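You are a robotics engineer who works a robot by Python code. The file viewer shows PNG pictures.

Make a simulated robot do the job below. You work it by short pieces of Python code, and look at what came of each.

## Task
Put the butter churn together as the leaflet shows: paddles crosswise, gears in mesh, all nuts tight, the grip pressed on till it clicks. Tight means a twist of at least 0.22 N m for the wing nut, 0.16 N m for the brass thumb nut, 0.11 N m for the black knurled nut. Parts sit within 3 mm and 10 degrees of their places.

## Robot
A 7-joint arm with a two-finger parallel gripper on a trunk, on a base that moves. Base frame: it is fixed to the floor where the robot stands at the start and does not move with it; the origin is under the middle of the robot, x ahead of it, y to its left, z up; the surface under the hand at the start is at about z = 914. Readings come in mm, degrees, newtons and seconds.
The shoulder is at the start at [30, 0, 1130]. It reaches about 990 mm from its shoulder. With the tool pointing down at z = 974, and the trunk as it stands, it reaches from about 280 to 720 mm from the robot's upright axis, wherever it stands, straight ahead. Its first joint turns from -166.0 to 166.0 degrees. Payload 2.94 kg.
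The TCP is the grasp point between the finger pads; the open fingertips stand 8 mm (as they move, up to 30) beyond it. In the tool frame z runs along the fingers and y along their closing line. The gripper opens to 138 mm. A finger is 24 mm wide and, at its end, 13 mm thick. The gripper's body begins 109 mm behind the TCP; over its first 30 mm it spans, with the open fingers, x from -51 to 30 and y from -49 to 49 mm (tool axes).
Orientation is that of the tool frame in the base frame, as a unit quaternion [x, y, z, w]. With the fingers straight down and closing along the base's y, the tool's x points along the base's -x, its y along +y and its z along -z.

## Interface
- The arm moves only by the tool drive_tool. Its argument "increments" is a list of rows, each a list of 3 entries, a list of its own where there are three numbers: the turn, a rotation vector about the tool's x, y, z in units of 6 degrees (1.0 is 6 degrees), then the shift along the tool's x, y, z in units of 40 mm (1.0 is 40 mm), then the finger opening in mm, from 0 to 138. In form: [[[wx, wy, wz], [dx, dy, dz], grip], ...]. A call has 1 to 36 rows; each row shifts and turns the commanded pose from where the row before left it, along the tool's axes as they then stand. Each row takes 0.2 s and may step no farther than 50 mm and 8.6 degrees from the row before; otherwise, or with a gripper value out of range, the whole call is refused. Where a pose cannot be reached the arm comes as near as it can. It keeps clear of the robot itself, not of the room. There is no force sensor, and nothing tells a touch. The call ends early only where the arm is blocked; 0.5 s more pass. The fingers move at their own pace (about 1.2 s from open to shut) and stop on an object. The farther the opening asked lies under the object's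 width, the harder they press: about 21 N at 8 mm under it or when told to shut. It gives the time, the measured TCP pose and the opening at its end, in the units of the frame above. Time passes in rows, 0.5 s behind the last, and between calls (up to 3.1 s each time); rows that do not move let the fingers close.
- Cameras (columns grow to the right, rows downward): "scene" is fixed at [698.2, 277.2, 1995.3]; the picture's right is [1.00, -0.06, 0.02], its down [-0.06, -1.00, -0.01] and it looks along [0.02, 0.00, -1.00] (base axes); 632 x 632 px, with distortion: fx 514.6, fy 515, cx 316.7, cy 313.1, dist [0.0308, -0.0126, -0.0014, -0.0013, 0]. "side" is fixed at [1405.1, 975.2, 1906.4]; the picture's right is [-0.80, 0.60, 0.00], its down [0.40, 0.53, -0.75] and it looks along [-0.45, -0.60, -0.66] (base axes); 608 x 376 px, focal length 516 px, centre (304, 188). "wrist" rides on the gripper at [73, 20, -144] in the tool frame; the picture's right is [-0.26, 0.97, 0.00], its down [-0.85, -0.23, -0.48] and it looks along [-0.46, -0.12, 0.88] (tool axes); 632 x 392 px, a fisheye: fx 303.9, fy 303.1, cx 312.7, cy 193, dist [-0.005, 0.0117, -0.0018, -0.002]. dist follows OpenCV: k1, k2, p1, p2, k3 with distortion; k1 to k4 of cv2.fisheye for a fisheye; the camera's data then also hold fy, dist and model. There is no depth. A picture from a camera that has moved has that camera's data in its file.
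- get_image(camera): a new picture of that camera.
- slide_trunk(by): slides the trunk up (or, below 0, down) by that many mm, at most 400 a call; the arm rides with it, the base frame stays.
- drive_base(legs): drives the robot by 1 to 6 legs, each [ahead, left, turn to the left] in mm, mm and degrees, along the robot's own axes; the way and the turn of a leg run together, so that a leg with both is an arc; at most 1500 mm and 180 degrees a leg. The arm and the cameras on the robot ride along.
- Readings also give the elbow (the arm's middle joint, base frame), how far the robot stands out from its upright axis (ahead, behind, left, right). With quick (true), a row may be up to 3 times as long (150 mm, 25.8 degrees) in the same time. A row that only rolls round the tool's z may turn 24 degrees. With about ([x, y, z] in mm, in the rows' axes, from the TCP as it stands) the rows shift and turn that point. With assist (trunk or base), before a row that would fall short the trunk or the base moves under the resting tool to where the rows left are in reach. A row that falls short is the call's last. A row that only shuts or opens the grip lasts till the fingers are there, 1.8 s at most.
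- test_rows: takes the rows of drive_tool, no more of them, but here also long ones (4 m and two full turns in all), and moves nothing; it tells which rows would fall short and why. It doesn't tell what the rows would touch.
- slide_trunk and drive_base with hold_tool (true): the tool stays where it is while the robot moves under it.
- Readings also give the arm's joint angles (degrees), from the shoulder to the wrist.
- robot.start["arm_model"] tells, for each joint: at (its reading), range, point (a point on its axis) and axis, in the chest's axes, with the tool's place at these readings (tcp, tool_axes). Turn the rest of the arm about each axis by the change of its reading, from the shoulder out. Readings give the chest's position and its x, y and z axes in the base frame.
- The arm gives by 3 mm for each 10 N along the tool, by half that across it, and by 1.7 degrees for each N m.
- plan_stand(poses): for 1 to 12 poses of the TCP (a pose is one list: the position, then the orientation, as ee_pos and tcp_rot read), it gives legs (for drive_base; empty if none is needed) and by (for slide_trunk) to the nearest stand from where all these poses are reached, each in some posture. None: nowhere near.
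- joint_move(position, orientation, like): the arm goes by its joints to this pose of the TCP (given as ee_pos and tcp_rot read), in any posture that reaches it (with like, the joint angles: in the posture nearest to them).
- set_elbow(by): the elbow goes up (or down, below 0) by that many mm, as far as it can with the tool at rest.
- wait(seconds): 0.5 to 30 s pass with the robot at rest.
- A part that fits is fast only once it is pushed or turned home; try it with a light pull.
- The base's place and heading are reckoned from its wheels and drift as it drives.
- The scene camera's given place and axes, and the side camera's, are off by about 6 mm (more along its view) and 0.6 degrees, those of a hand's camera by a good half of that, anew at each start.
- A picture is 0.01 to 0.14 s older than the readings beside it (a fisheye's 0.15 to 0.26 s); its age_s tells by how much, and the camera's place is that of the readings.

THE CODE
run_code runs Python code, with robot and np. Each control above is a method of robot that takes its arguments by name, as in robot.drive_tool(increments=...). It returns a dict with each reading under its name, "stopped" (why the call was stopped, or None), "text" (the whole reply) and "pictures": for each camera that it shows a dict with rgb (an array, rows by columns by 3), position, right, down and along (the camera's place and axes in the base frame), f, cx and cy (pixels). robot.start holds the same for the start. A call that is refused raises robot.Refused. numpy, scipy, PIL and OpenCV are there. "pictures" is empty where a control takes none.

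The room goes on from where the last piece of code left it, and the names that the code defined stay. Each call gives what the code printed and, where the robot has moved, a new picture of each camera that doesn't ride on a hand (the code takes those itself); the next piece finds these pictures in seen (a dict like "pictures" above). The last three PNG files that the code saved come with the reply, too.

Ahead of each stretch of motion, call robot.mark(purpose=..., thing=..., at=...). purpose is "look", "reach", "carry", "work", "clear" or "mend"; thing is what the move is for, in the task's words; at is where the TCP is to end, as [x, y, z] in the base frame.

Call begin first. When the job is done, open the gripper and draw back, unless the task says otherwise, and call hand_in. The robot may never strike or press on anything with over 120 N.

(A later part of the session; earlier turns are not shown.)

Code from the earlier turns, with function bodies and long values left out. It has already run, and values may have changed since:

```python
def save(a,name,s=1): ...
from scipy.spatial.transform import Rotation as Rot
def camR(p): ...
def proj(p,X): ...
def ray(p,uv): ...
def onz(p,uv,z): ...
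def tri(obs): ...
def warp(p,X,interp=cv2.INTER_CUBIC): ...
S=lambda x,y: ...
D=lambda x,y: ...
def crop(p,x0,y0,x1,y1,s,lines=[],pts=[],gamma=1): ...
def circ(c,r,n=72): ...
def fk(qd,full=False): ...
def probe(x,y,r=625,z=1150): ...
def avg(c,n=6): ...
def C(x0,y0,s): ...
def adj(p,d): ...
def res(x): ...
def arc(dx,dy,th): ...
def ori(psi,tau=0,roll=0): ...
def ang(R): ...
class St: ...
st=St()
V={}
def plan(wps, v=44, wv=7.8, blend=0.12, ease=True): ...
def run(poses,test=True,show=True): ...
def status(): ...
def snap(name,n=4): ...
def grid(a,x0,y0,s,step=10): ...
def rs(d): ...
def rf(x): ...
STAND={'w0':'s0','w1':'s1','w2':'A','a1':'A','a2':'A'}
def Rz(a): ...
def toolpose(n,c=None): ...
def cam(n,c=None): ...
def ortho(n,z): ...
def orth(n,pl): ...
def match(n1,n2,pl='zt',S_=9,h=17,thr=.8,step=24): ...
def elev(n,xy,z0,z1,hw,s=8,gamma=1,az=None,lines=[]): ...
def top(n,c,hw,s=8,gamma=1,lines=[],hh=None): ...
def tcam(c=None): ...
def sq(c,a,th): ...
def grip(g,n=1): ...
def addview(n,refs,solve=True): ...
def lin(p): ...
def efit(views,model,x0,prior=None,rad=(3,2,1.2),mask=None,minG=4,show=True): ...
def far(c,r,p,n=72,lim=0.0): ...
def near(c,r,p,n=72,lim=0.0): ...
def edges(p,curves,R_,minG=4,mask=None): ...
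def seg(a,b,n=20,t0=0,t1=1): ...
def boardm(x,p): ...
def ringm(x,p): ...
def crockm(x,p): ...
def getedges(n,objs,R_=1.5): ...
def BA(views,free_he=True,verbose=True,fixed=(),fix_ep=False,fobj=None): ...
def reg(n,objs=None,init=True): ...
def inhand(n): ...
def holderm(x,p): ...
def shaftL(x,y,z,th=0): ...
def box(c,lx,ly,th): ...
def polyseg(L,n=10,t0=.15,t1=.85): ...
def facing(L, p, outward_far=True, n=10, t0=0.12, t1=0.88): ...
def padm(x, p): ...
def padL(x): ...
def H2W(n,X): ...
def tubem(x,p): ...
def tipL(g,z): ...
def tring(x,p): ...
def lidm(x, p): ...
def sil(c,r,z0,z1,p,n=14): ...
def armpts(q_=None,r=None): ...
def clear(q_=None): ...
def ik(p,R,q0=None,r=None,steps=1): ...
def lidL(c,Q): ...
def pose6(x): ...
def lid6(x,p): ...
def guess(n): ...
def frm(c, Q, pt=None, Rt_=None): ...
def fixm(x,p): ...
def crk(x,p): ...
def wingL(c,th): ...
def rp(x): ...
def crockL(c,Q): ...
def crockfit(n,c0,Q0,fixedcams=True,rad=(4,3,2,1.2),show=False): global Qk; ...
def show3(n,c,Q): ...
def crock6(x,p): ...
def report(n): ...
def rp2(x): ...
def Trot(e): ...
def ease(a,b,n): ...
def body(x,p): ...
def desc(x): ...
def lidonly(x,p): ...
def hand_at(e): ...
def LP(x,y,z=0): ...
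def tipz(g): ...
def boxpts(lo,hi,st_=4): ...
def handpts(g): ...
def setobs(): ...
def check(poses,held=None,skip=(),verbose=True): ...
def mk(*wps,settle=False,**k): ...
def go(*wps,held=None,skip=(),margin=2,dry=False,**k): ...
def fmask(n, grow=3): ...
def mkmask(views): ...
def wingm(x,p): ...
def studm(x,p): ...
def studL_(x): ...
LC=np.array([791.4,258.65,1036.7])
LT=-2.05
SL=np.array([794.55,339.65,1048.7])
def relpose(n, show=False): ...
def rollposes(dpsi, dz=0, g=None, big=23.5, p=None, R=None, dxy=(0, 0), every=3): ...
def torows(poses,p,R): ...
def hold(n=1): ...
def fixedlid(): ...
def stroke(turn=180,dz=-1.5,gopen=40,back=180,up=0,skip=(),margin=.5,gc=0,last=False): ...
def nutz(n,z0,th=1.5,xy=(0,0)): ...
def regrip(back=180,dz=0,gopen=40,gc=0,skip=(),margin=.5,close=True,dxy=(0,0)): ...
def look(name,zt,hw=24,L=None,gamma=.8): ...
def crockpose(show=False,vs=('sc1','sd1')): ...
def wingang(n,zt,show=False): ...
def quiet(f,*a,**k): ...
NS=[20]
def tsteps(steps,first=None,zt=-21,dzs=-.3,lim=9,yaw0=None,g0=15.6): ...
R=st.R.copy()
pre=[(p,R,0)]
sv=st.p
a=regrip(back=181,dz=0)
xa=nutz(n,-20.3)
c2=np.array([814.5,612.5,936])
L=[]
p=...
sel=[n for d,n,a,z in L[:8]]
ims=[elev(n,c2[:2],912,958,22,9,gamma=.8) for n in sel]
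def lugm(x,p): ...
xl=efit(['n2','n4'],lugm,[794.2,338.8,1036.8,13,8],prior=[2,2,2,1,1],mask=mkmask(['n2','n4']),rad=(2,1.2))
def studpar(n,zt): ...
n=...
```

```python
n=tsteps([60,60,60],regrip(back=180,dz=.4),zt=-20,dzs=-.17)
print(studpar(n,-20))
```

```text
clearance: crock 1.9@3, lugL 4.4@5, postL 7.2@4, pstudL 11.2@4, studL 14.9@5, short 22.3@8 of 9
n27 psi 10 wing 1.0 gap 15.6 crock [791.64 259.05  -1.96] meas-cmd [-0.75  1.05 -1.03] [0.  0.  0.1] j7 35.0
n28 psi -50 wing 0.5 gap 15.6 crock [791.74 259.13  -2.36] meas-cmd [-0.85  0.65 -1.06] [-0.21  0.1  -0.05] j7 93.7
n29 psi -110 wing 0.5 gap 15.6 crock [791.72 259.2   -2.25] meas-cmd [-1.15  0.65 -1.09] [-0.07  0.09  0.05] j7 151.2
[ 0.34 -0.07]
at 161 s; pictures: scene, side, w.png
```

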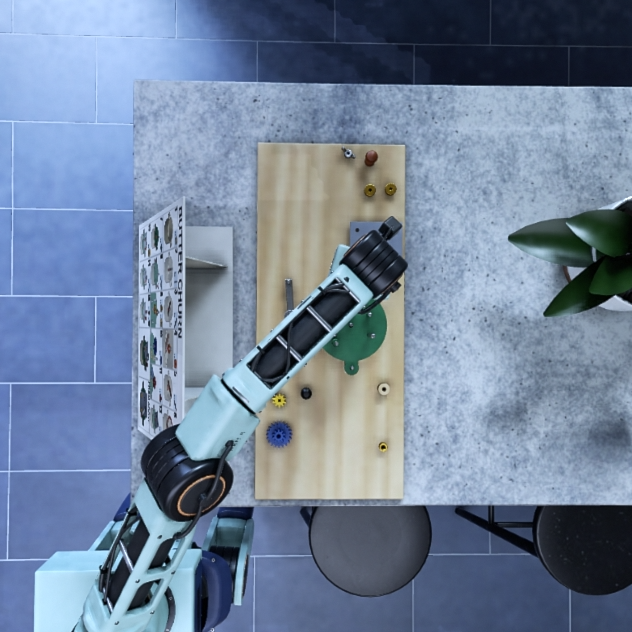

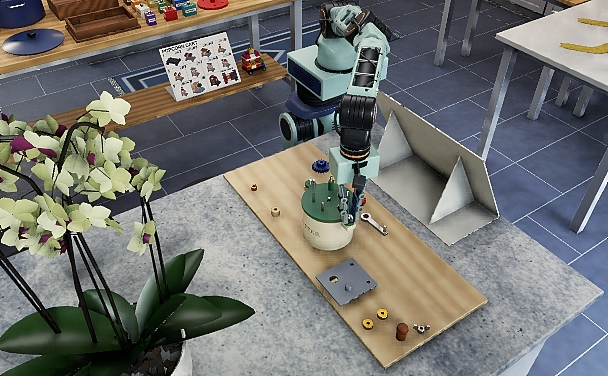

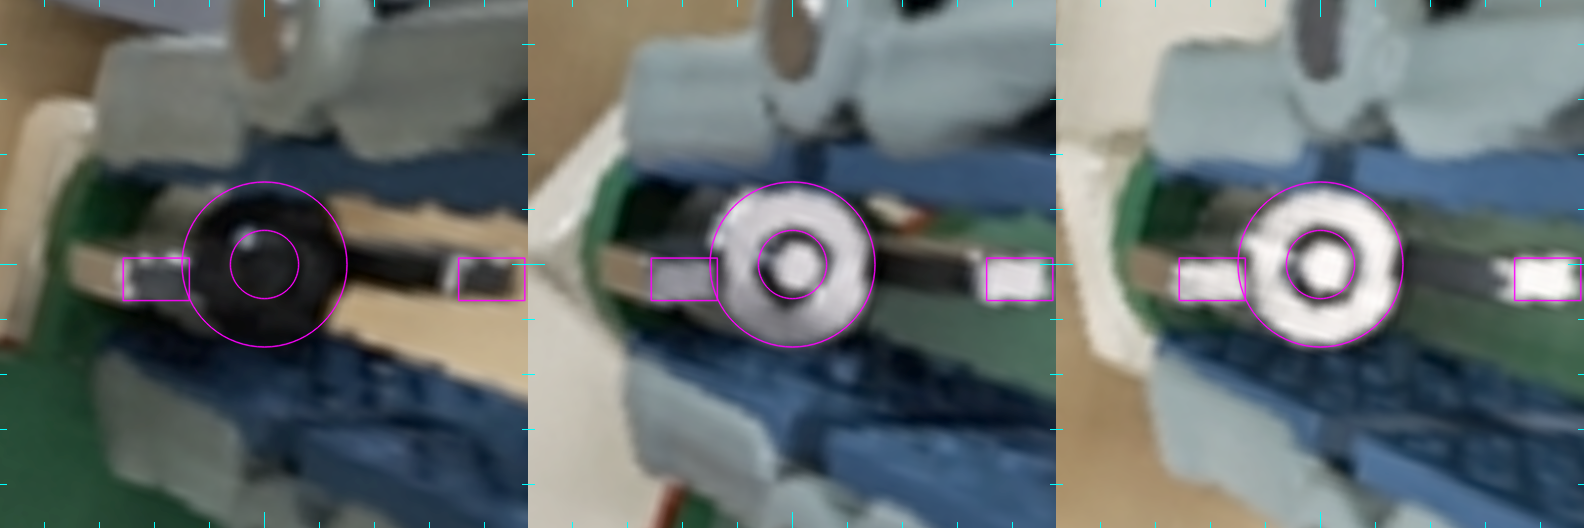

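```python
rows=[]
for ser in([('n9',-26.4),('n12',-20.3),('n23',-19.6),('n26',-19.4),('n29',-19.6)],[('n11',-21),('n11',-21),('n22',-20),('n25',-19.6),('n28',-19.6)]):
    r_=[]
    for n,z in ser:
        x=quiet(nutz,n,z); r_.append(top(inhand(n),x[:3],8,20,gamma=1.3)); print(n,x[2].round(2),studpar(n,z),V[n]['cmd'][0][2].round(2))
    rows.append(np.hstack(r_))
rows.append(np.hstack([top(inhand(n),[-8,0,-31],16,10) for n in('n9','n12','n23','n26','n29')]))
save(np.vstack(rows),'w.png')
```

```text
n9 -26.41 [-0.29  0.09] 1074.2
n12 -20.27 [-0.11  0.19] 1067.9
n23 -19.5 [ 0.28 -0.05] 1067.9
n26 -19.34 [ 0.32 -0.07] 1068.1
n29 -19.43 [ 0.34 -0.07] 1067.99
n11 -21.26 [0.26 0.62] 1068.2
n11 -21.26 [0.26 0.62] 1068.2
n22 -20.23 [0.33 0.52] 1068.2
n25 -20.1 [0.67 0.58] 1068.3
n28 -19.96 [0.75 0.4 ] 1068.16
at 161 s; pictures: w.png
```

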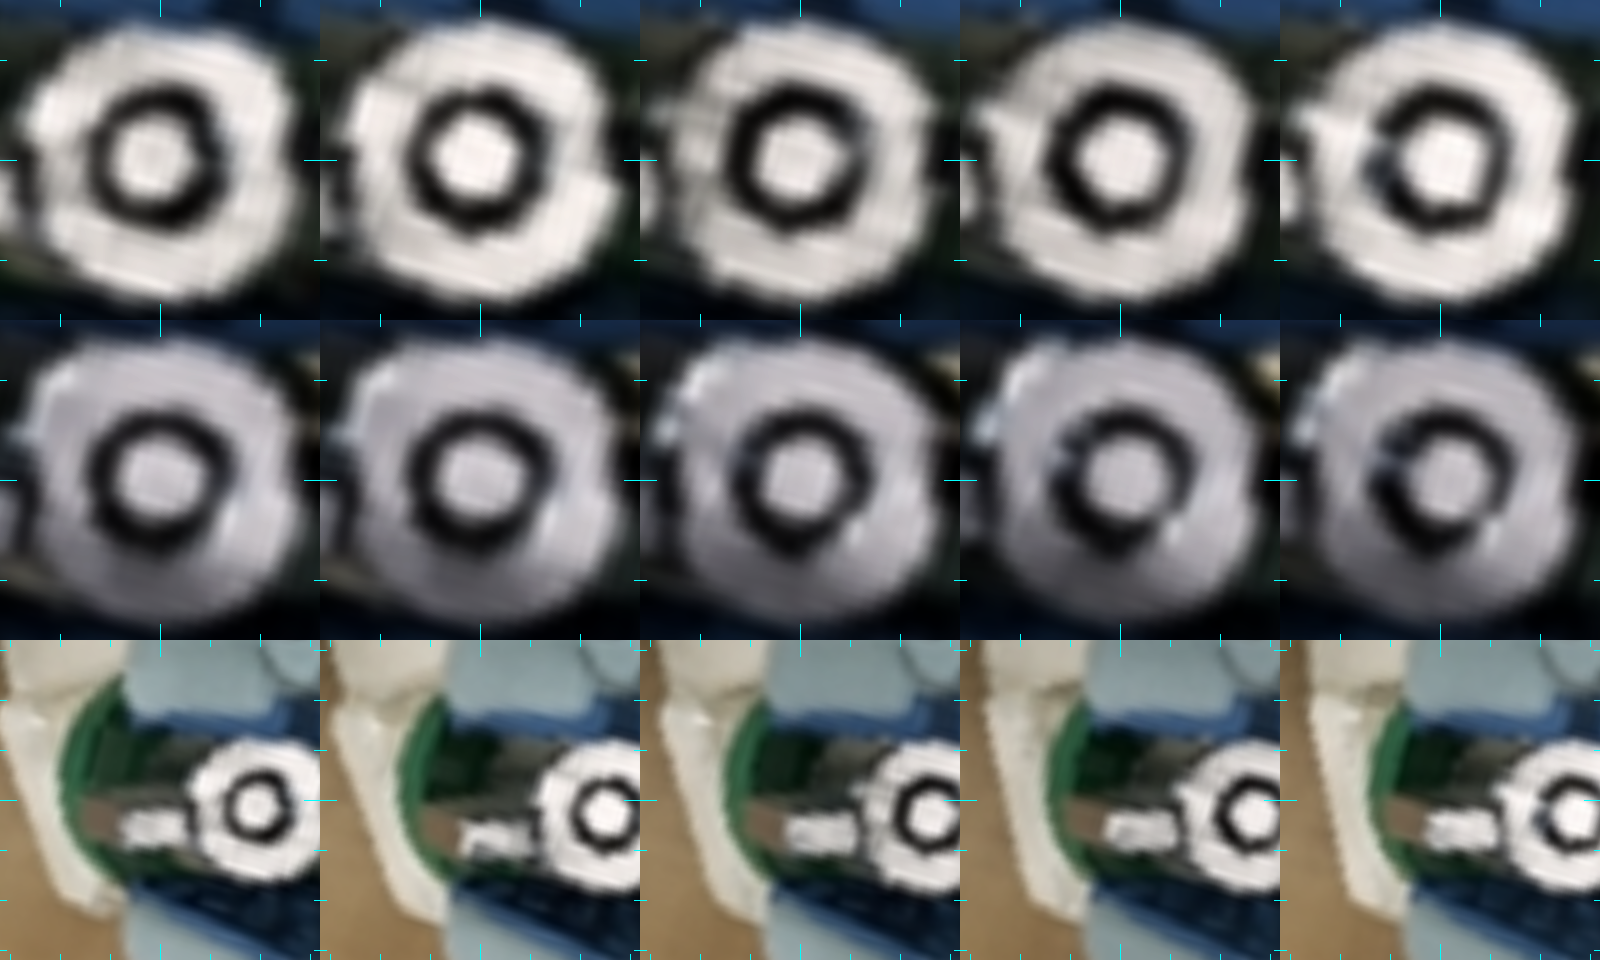

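```python
n=tsteps([60,60,60],regrip(back=180,dz=.4),zt=-19.6,dzs=-.15)
print(studpar(n,-19.6))
```

```text
clearance: crock 1.8@3, lugL 4.3@5, postL 7.2@4, pstudL 11.2@4, studL 14.9@5, short 22.3@8 of 9
n30 psi 10 wing 1.5 gap 15.6 crock [791.69 259.19  -2.21] meas-cmd [ 0.55  1.25 -1.54] [ 0.01 -0.11 -0.02] j7 35.0
n31 psi -50 wing 1.0 gap 15.6 crock [791.68 259.19  -2.19] meas-cmd [-0.75 -0.25 -1.59] [-0.1   0.05 -0.16] j7 93.5
n32 psi -110 wing 1.0 gap 15.6 crock [791.74 259.33  -2.26] meas-cmd [-1.65 -0.15 -1.84] [-0.2   0.28  0.05] j7 152.0
[ 0.59 -0.11]
at 168 s; pictures: scene, side, w.png
```

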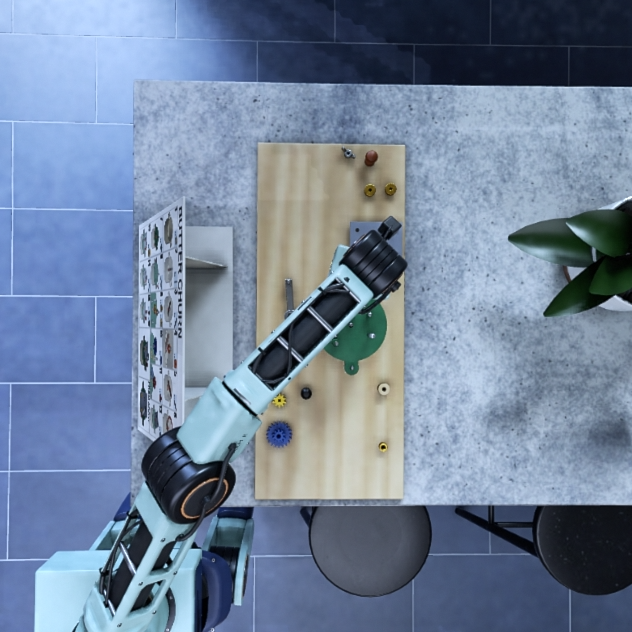

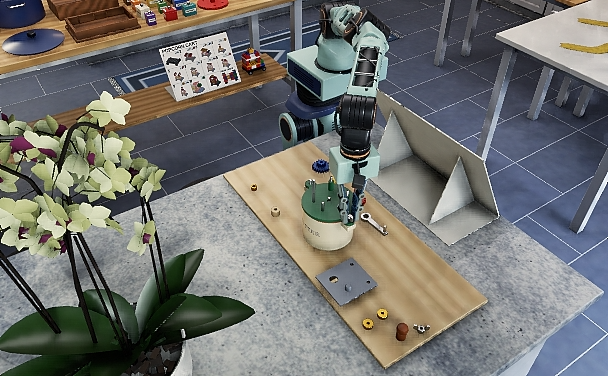

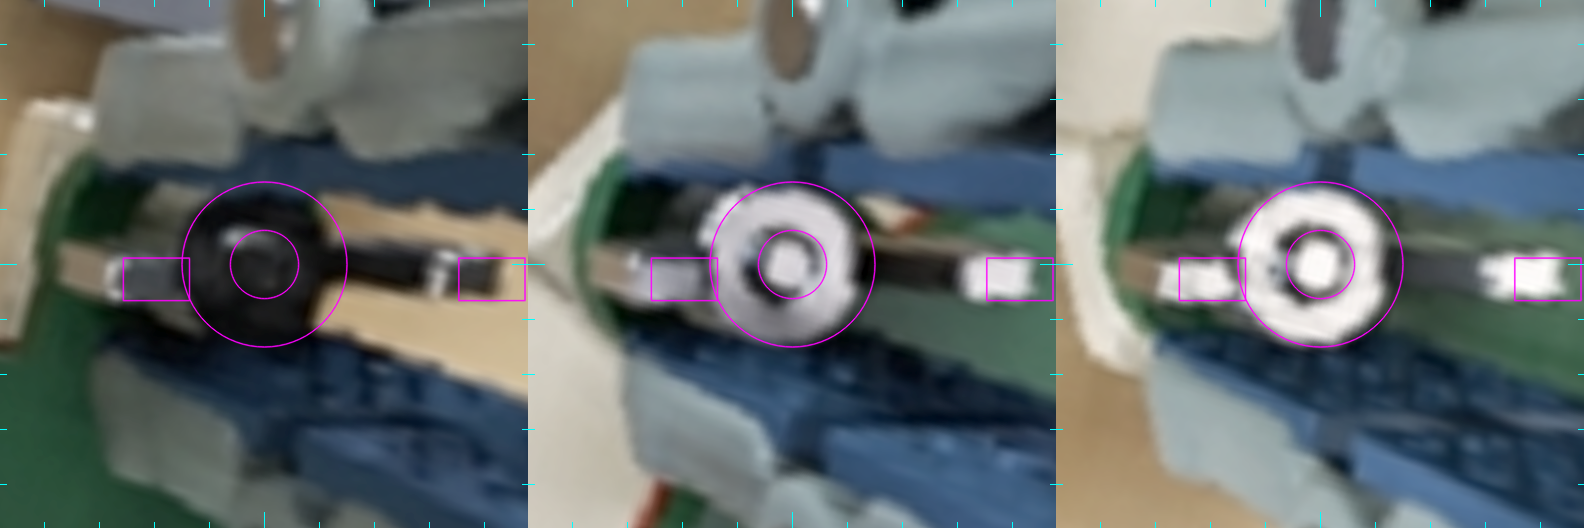

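```python
n=tsteps([60,60,60],regrip(back=180,dz=.4),zt=-21,dzs=-.15)
print(studpar(n,-21))
```

```text
clearance: crock 1.7@3, lugL 4.3@5, postL 7.2@4, pstudL 11.2@4, studL 14.9@5, short 22.3@8 of 9
n33 psi 10 wing 0.5 gap 15.6 crock [791.78 259.22  -2.27] meas-cmd [ 0.15  1.45 -1.69] [ 0.    0.   -0.02] j7 35.4
n34 psi -50 wing 1.0 gap 15.6 crock [791.76 259.24  -2.42] meas-cmd [-0.15  0.95 -1.74] [-0.15 -0.06 -0.16] j7 93.9
n35 psi -110 wing 1.5 gap 15.6 crock [791.82 259.28  -2.37] meas-cmd [-1.95 -0.05 -1.49] [-0.2   0.28  0.05] j7 151.7
[ 0.51 -0.4 ]
at 175 s; pictures: scene, side, w.png
```

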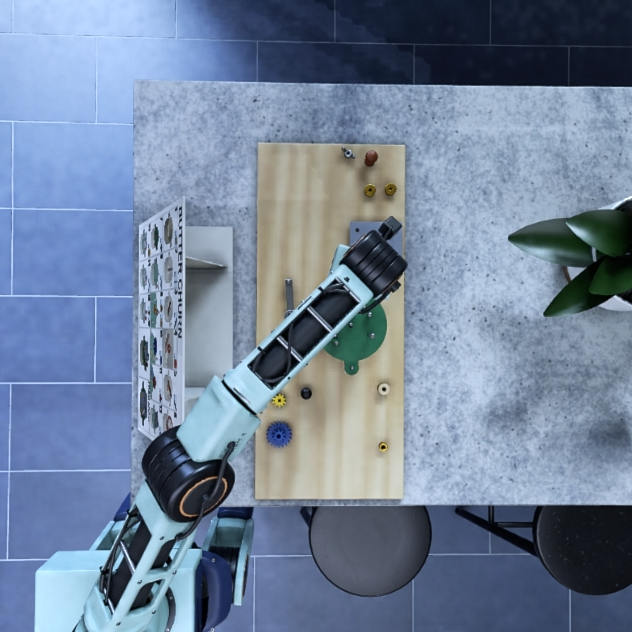

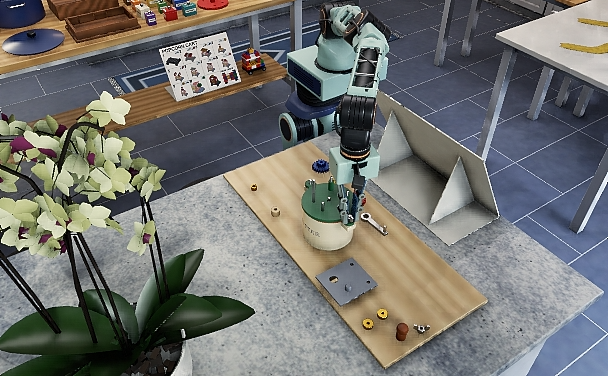

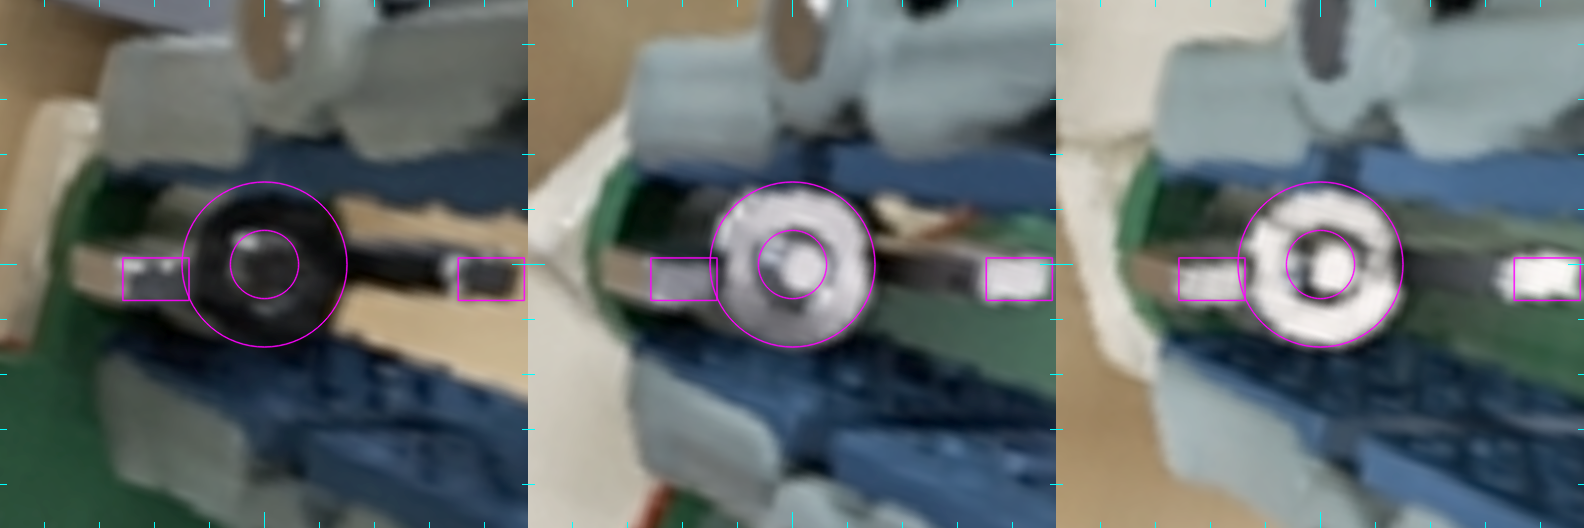

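```python
n=tsteps([60,60,60],regrip(back=180,dz=.5),zt=-21.4,dzs=-.15)
print(studpar(n,-21.4))
```

```text
clearance: crock 1.8@3, lugL 4.3@5, postL 7.2@4, pstudL 11.2@4, studL 14.9@5, short 22.3@8 of 9
n36 psi 10 wing 0.5 gap 15.6 crock [791.59 259.12  -2.02] meas-cmd [-1.85  0.35 -1.64] [-0.12  0.1   0.44] j7 35.0
n37 psi -50 wing 20.0 gap 14.1 crock [791.7  259.43  -1.81] meas-cmd [ 0.85  1.05 -1.79] [-0.21  0.1   0.2 ] j7 92.7
resists
[0.71 0.84]
at 182 s; pictures: scene, side, w.png
```

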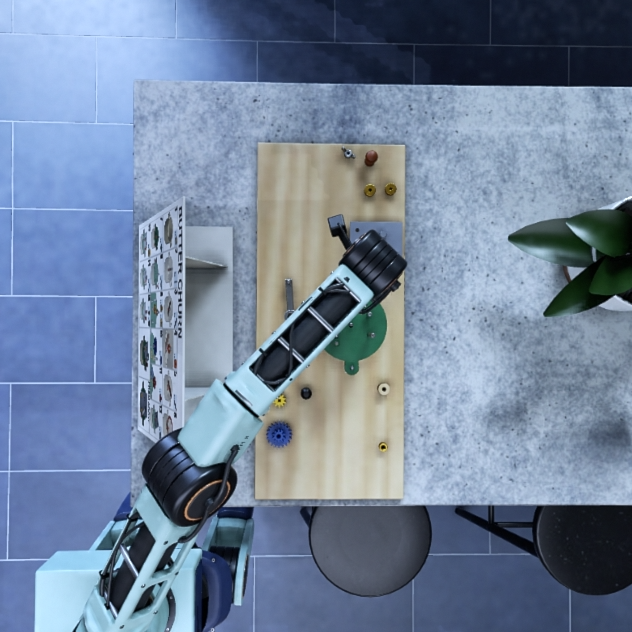

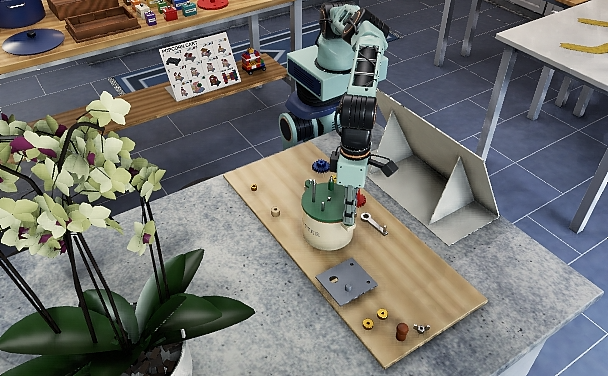

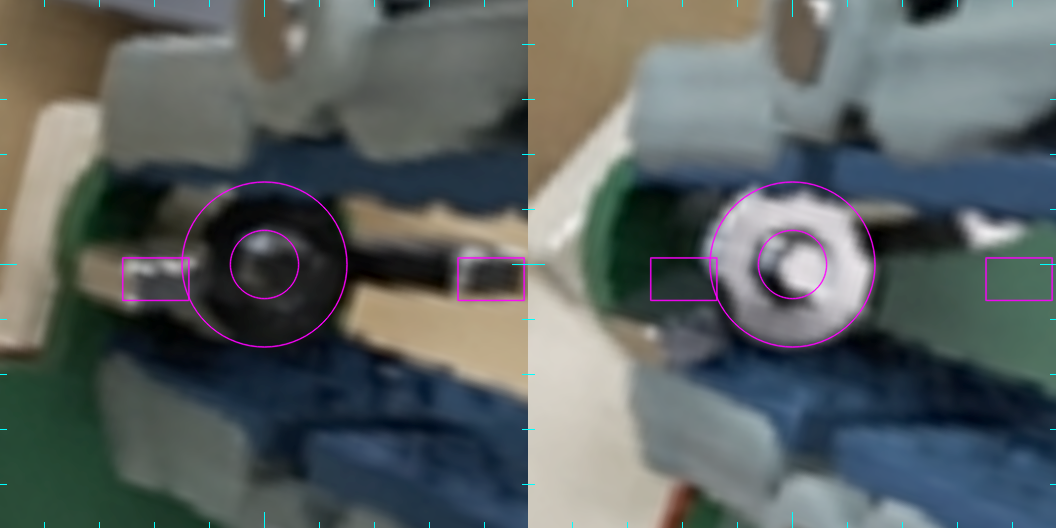

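```python
def tw(a,zt=-21.4,gc=0):
    R=st.R@Rot.from_rotvec([0,0,np.radians(a)]).as_matrix(); Rm=st.R@Rot.from_rotvec([0,0,np.radians(a/2)]).as_matrix()
    run([(st.p,Rm,gc),(st.p,R,gc),(st.p,R,gc),(st.p,R,gc)],show=False)
    NS[0]+=1; n='n%d'%NS[0]; im=quiet(look,n,zt); x=quiet(crockpose); r=st.last
    lag=np.degrees(Rot.from_matrix(Rot.from_quat(r['tcp_rot']).as_matrix()@st.R.T).as_rotvec())
    print(n,'psi %.0f'%ang(st.R)[0],'wing',wingang(n,zt),'gap',r['finger_gap'],'crock',x[[0,1,3]],'meas-cmd',np.array(r['ee_pos'])-st.p,lag,'j7',r['joint angles'][6]); return im
i1=tw(12); save(i1,'w.png'); reg('n38',['board'])
```

```text
n38 psi -62 wing 21.5 gap 14.1 crock [791.62 259.48  -1.62] meas-cmd [ 0.85  1.15 -1.89] [-0.35  0.08  0.15] j7 104.8
n38 {'sc': 141, 'a1': 66, 'a2': 67, 'a3': 97} n38 true-cmd [ 0.06 -0.65 -0.85] [-0.35  0.12  0.61]
at 183 s; pictures: scene, side, w.png
```

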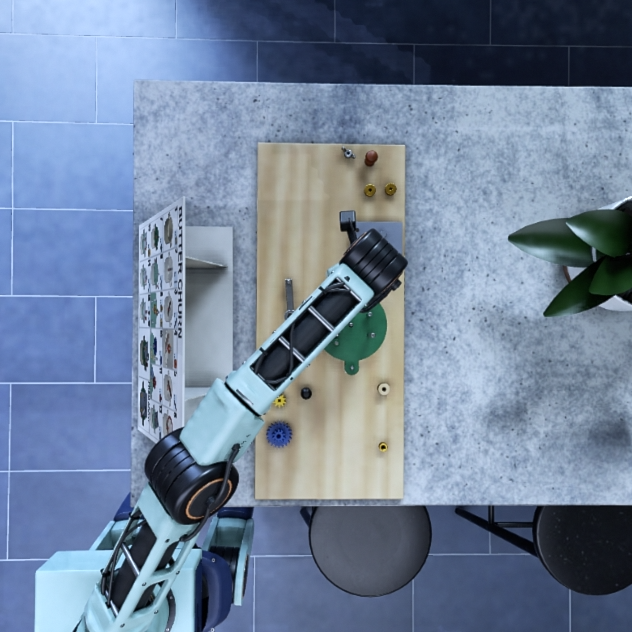

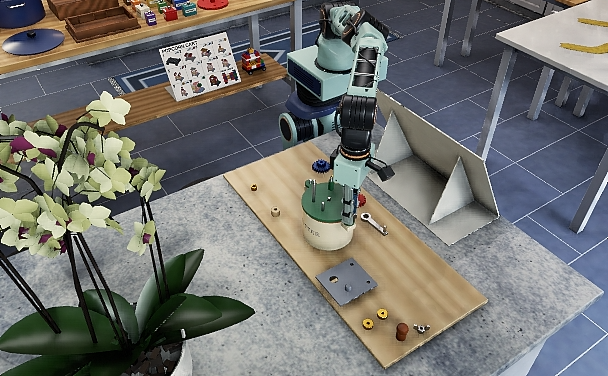

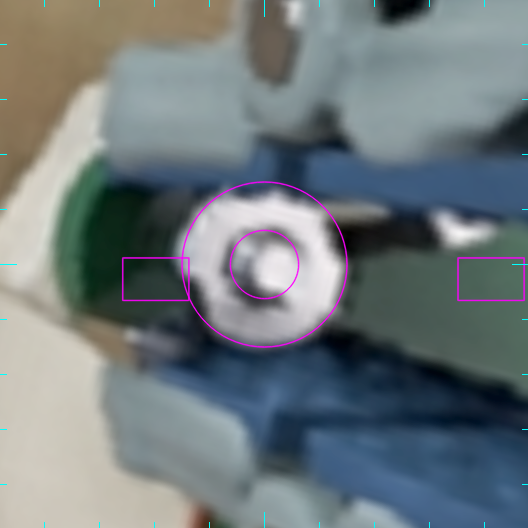

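```python
i2=tw(14); save(np.hstack([i1,i2]),'w.png'); reg('n39',['board'])
```

```text
n39 psi -76 wing 21.5 gap 14.1 crock [791.64 259.47  -1.4 ] meas-cmd [ 0.75  1.05 -1.89] [-0.36  0.28 -0.1 ] j7 118.7
n39 {'sc': 145, 'a1': 73, 'a2': 69, 'a3': 94} n39 true-cmd [-0.01 -0.6  -0.87] [-0.37  0.26  0.25]
at 184 s; pictures: scene, side, w.png
```

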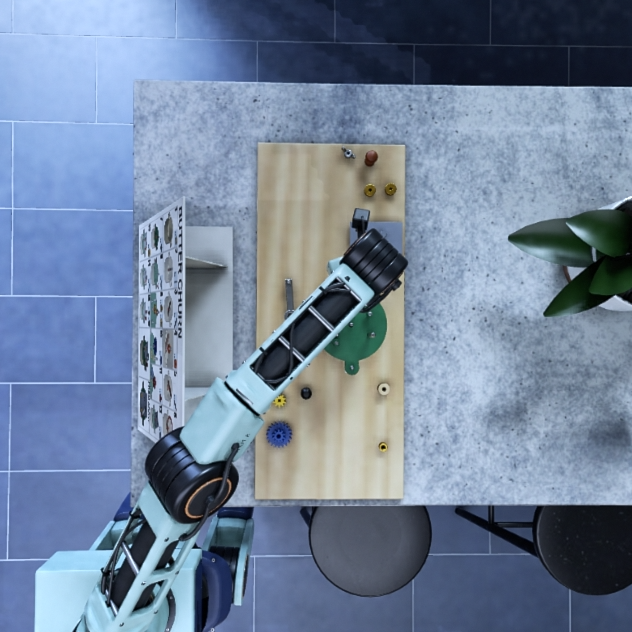

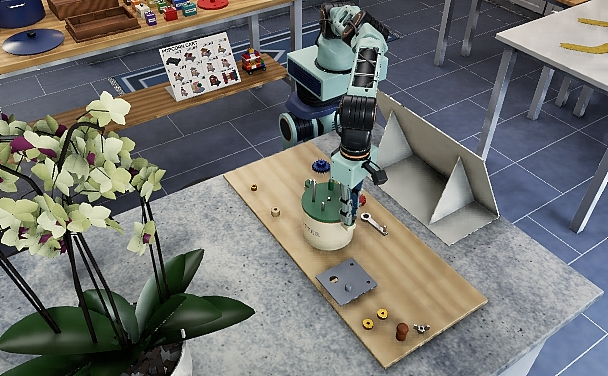

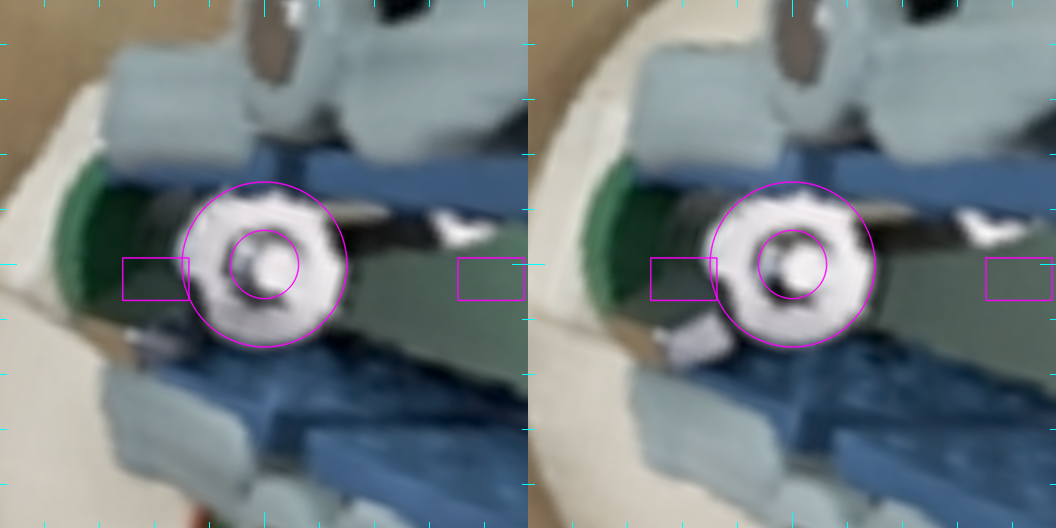

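```python
i3=tw(22); save(np.hstack([i2,i3]),'w.png'); reg('n40',['board'])
```

```text
n40 psi -98 wing 21.5 gap 14.1 crock [791.77 259.57  -1.14] meas-cmd [ 0.45  1.05 -1.89] [-0.24  0.1   0.13] j7 139.9
n40 {'sc': 160, 'a1': 111, 'a2': 83, 'a3': 65} n40 true-cmd [-0.24 -0.59 -0.81] [-0.3   0.14  0.43]
at 185 s; pictures: scene, side, w.png
```

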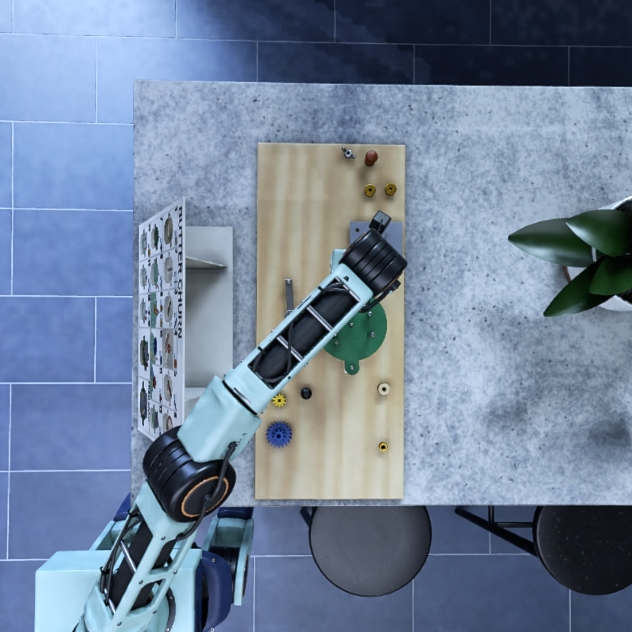

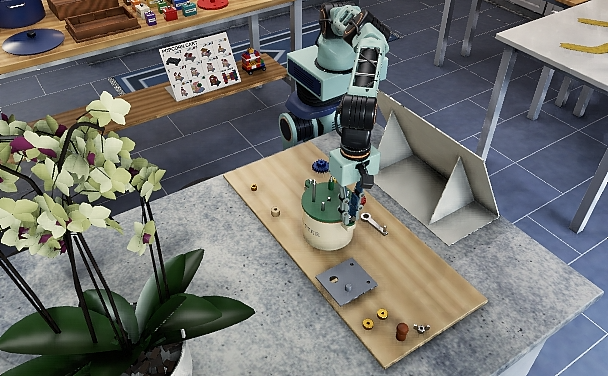

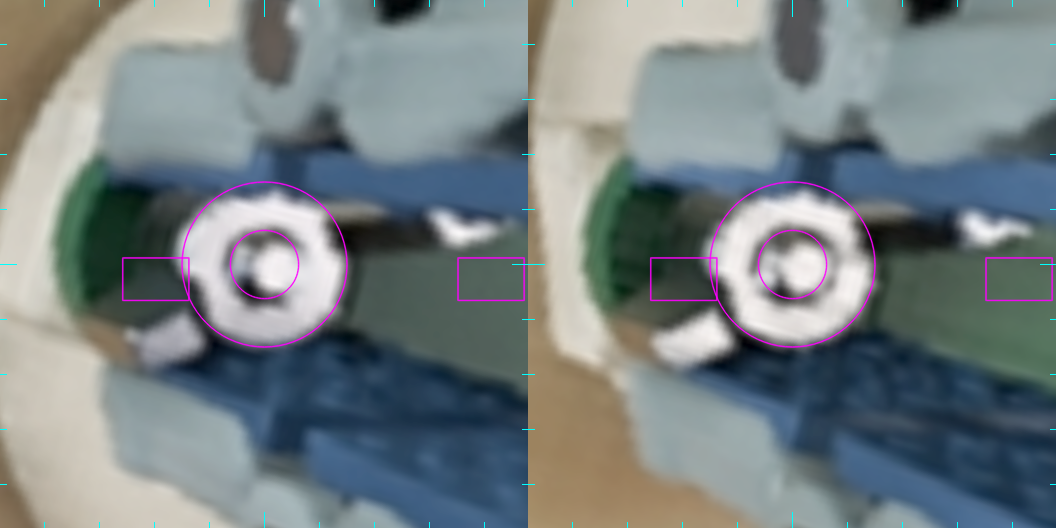

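```python
x=efit(['sc1','sd1','n40'],lid6,[*LC,LT,0,0],prior=[5,5,5,5,5,5],mask=mkmask(['sc1','sd1','n40']),show=False); print(x)
x=efit(['n40'],lid6,x,prior=[5,5,5,5,5,5],mask=mkmask(['n40']),show=False); print(x)
reg('n29',['board']); print(efit(['n29'],lid6,[*LC,LT,0,0],prior=[5,5,5,5,5,5],mask=mkmask(['n29']),show=False))
save(np.hstack([crop(cam(n),295,170,375,260,9) for n in('sd0','sd1')]),'w.png')
save(np.hstack([crop(cam(n),270,110,480,270,4,lidL(LC,Rz(LT))) for n in('n29','n40')]),'w2.png')
```

```text
[ 791.67  259.91 1037.58   -1.45    0.07   -1.98]
[ 791.95  259.63 1037.9    -2.06    0.1    -1.4 ]
n29 {'sc': 0, 'a1': 0, 'a2': 0, 'a3': 0} n29 true-cmd [-0.32 -0.03 -0.03] [-0.01  0.06  0.02]
[ 792.16  263.62 1044.52   -3.83    2.66    3.72]
at 185 s; pictures: w.png, w2.png
```

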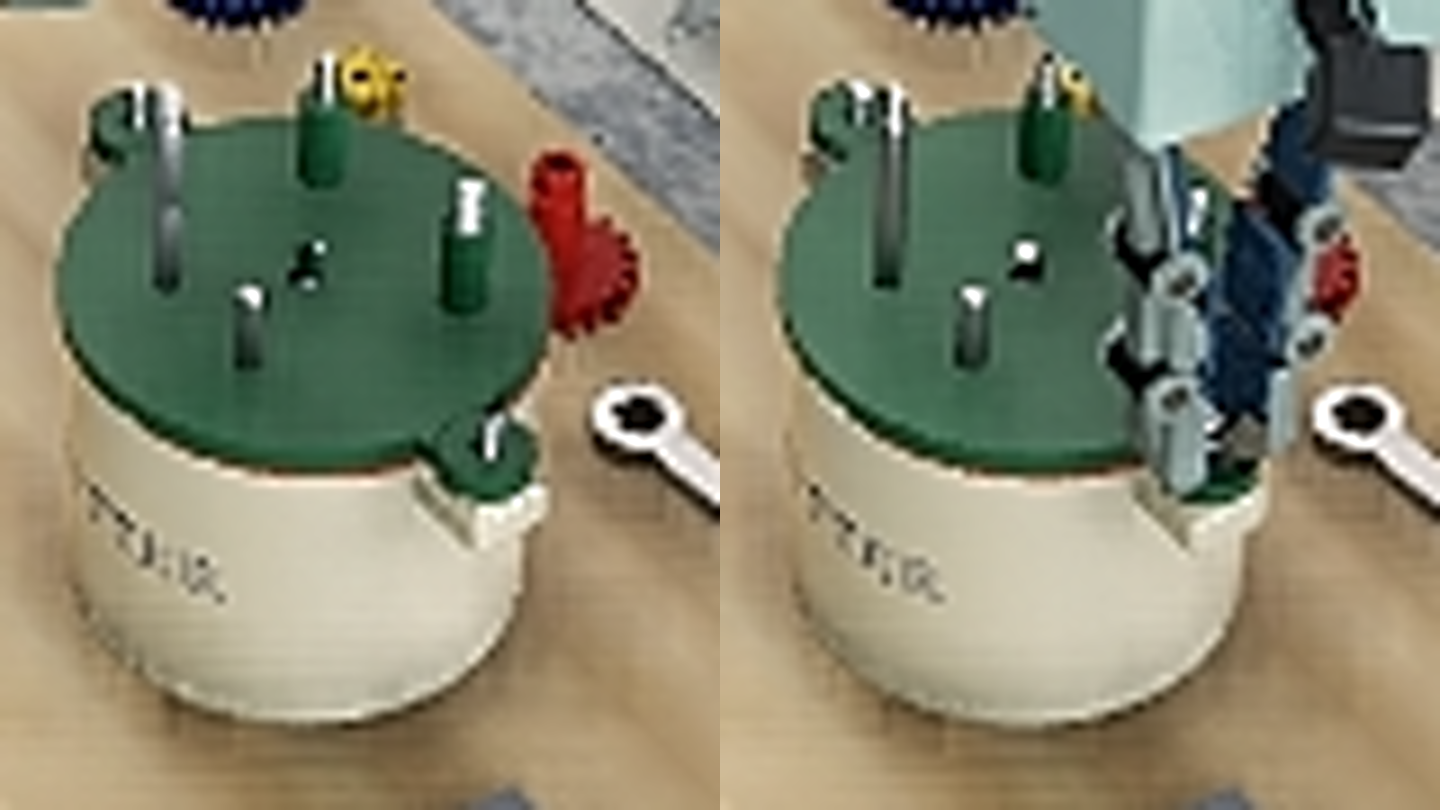

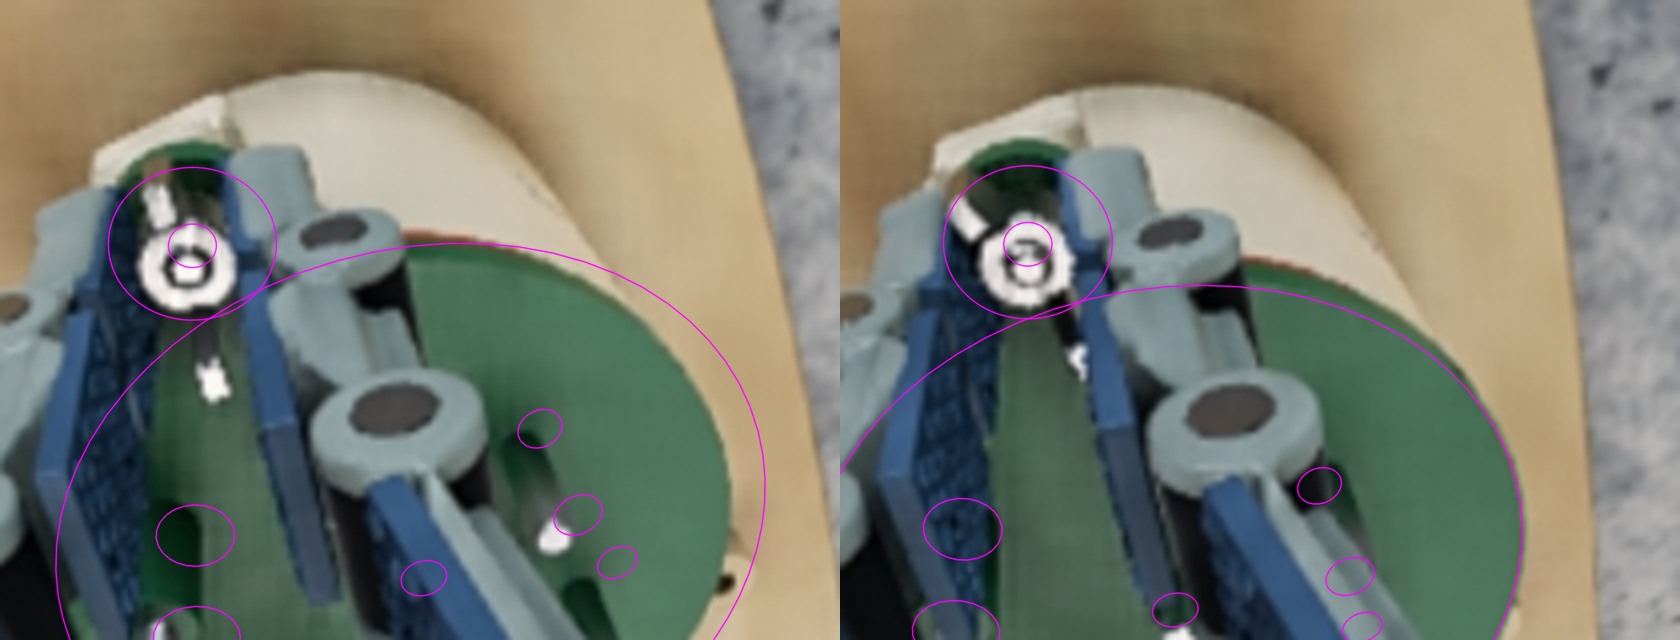

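```python
p=cam('sc1'); th=np.linspace(0,2*np.pi,60)
L=[circ([x_,y_,z_],283) for x_,y_ in[(383,-237),(100,-240),(25,-100),(25,200),(25,550)] for z_ in(0,300)]
save(crop(p,0,0,632,632,2,L),'w.png')
save(np.vstack([V['w1']['rgb'],V['w0']['rgb']]),'w2.png',2)
```

```text
at 185 s; pictures: w.png, w2.png
```

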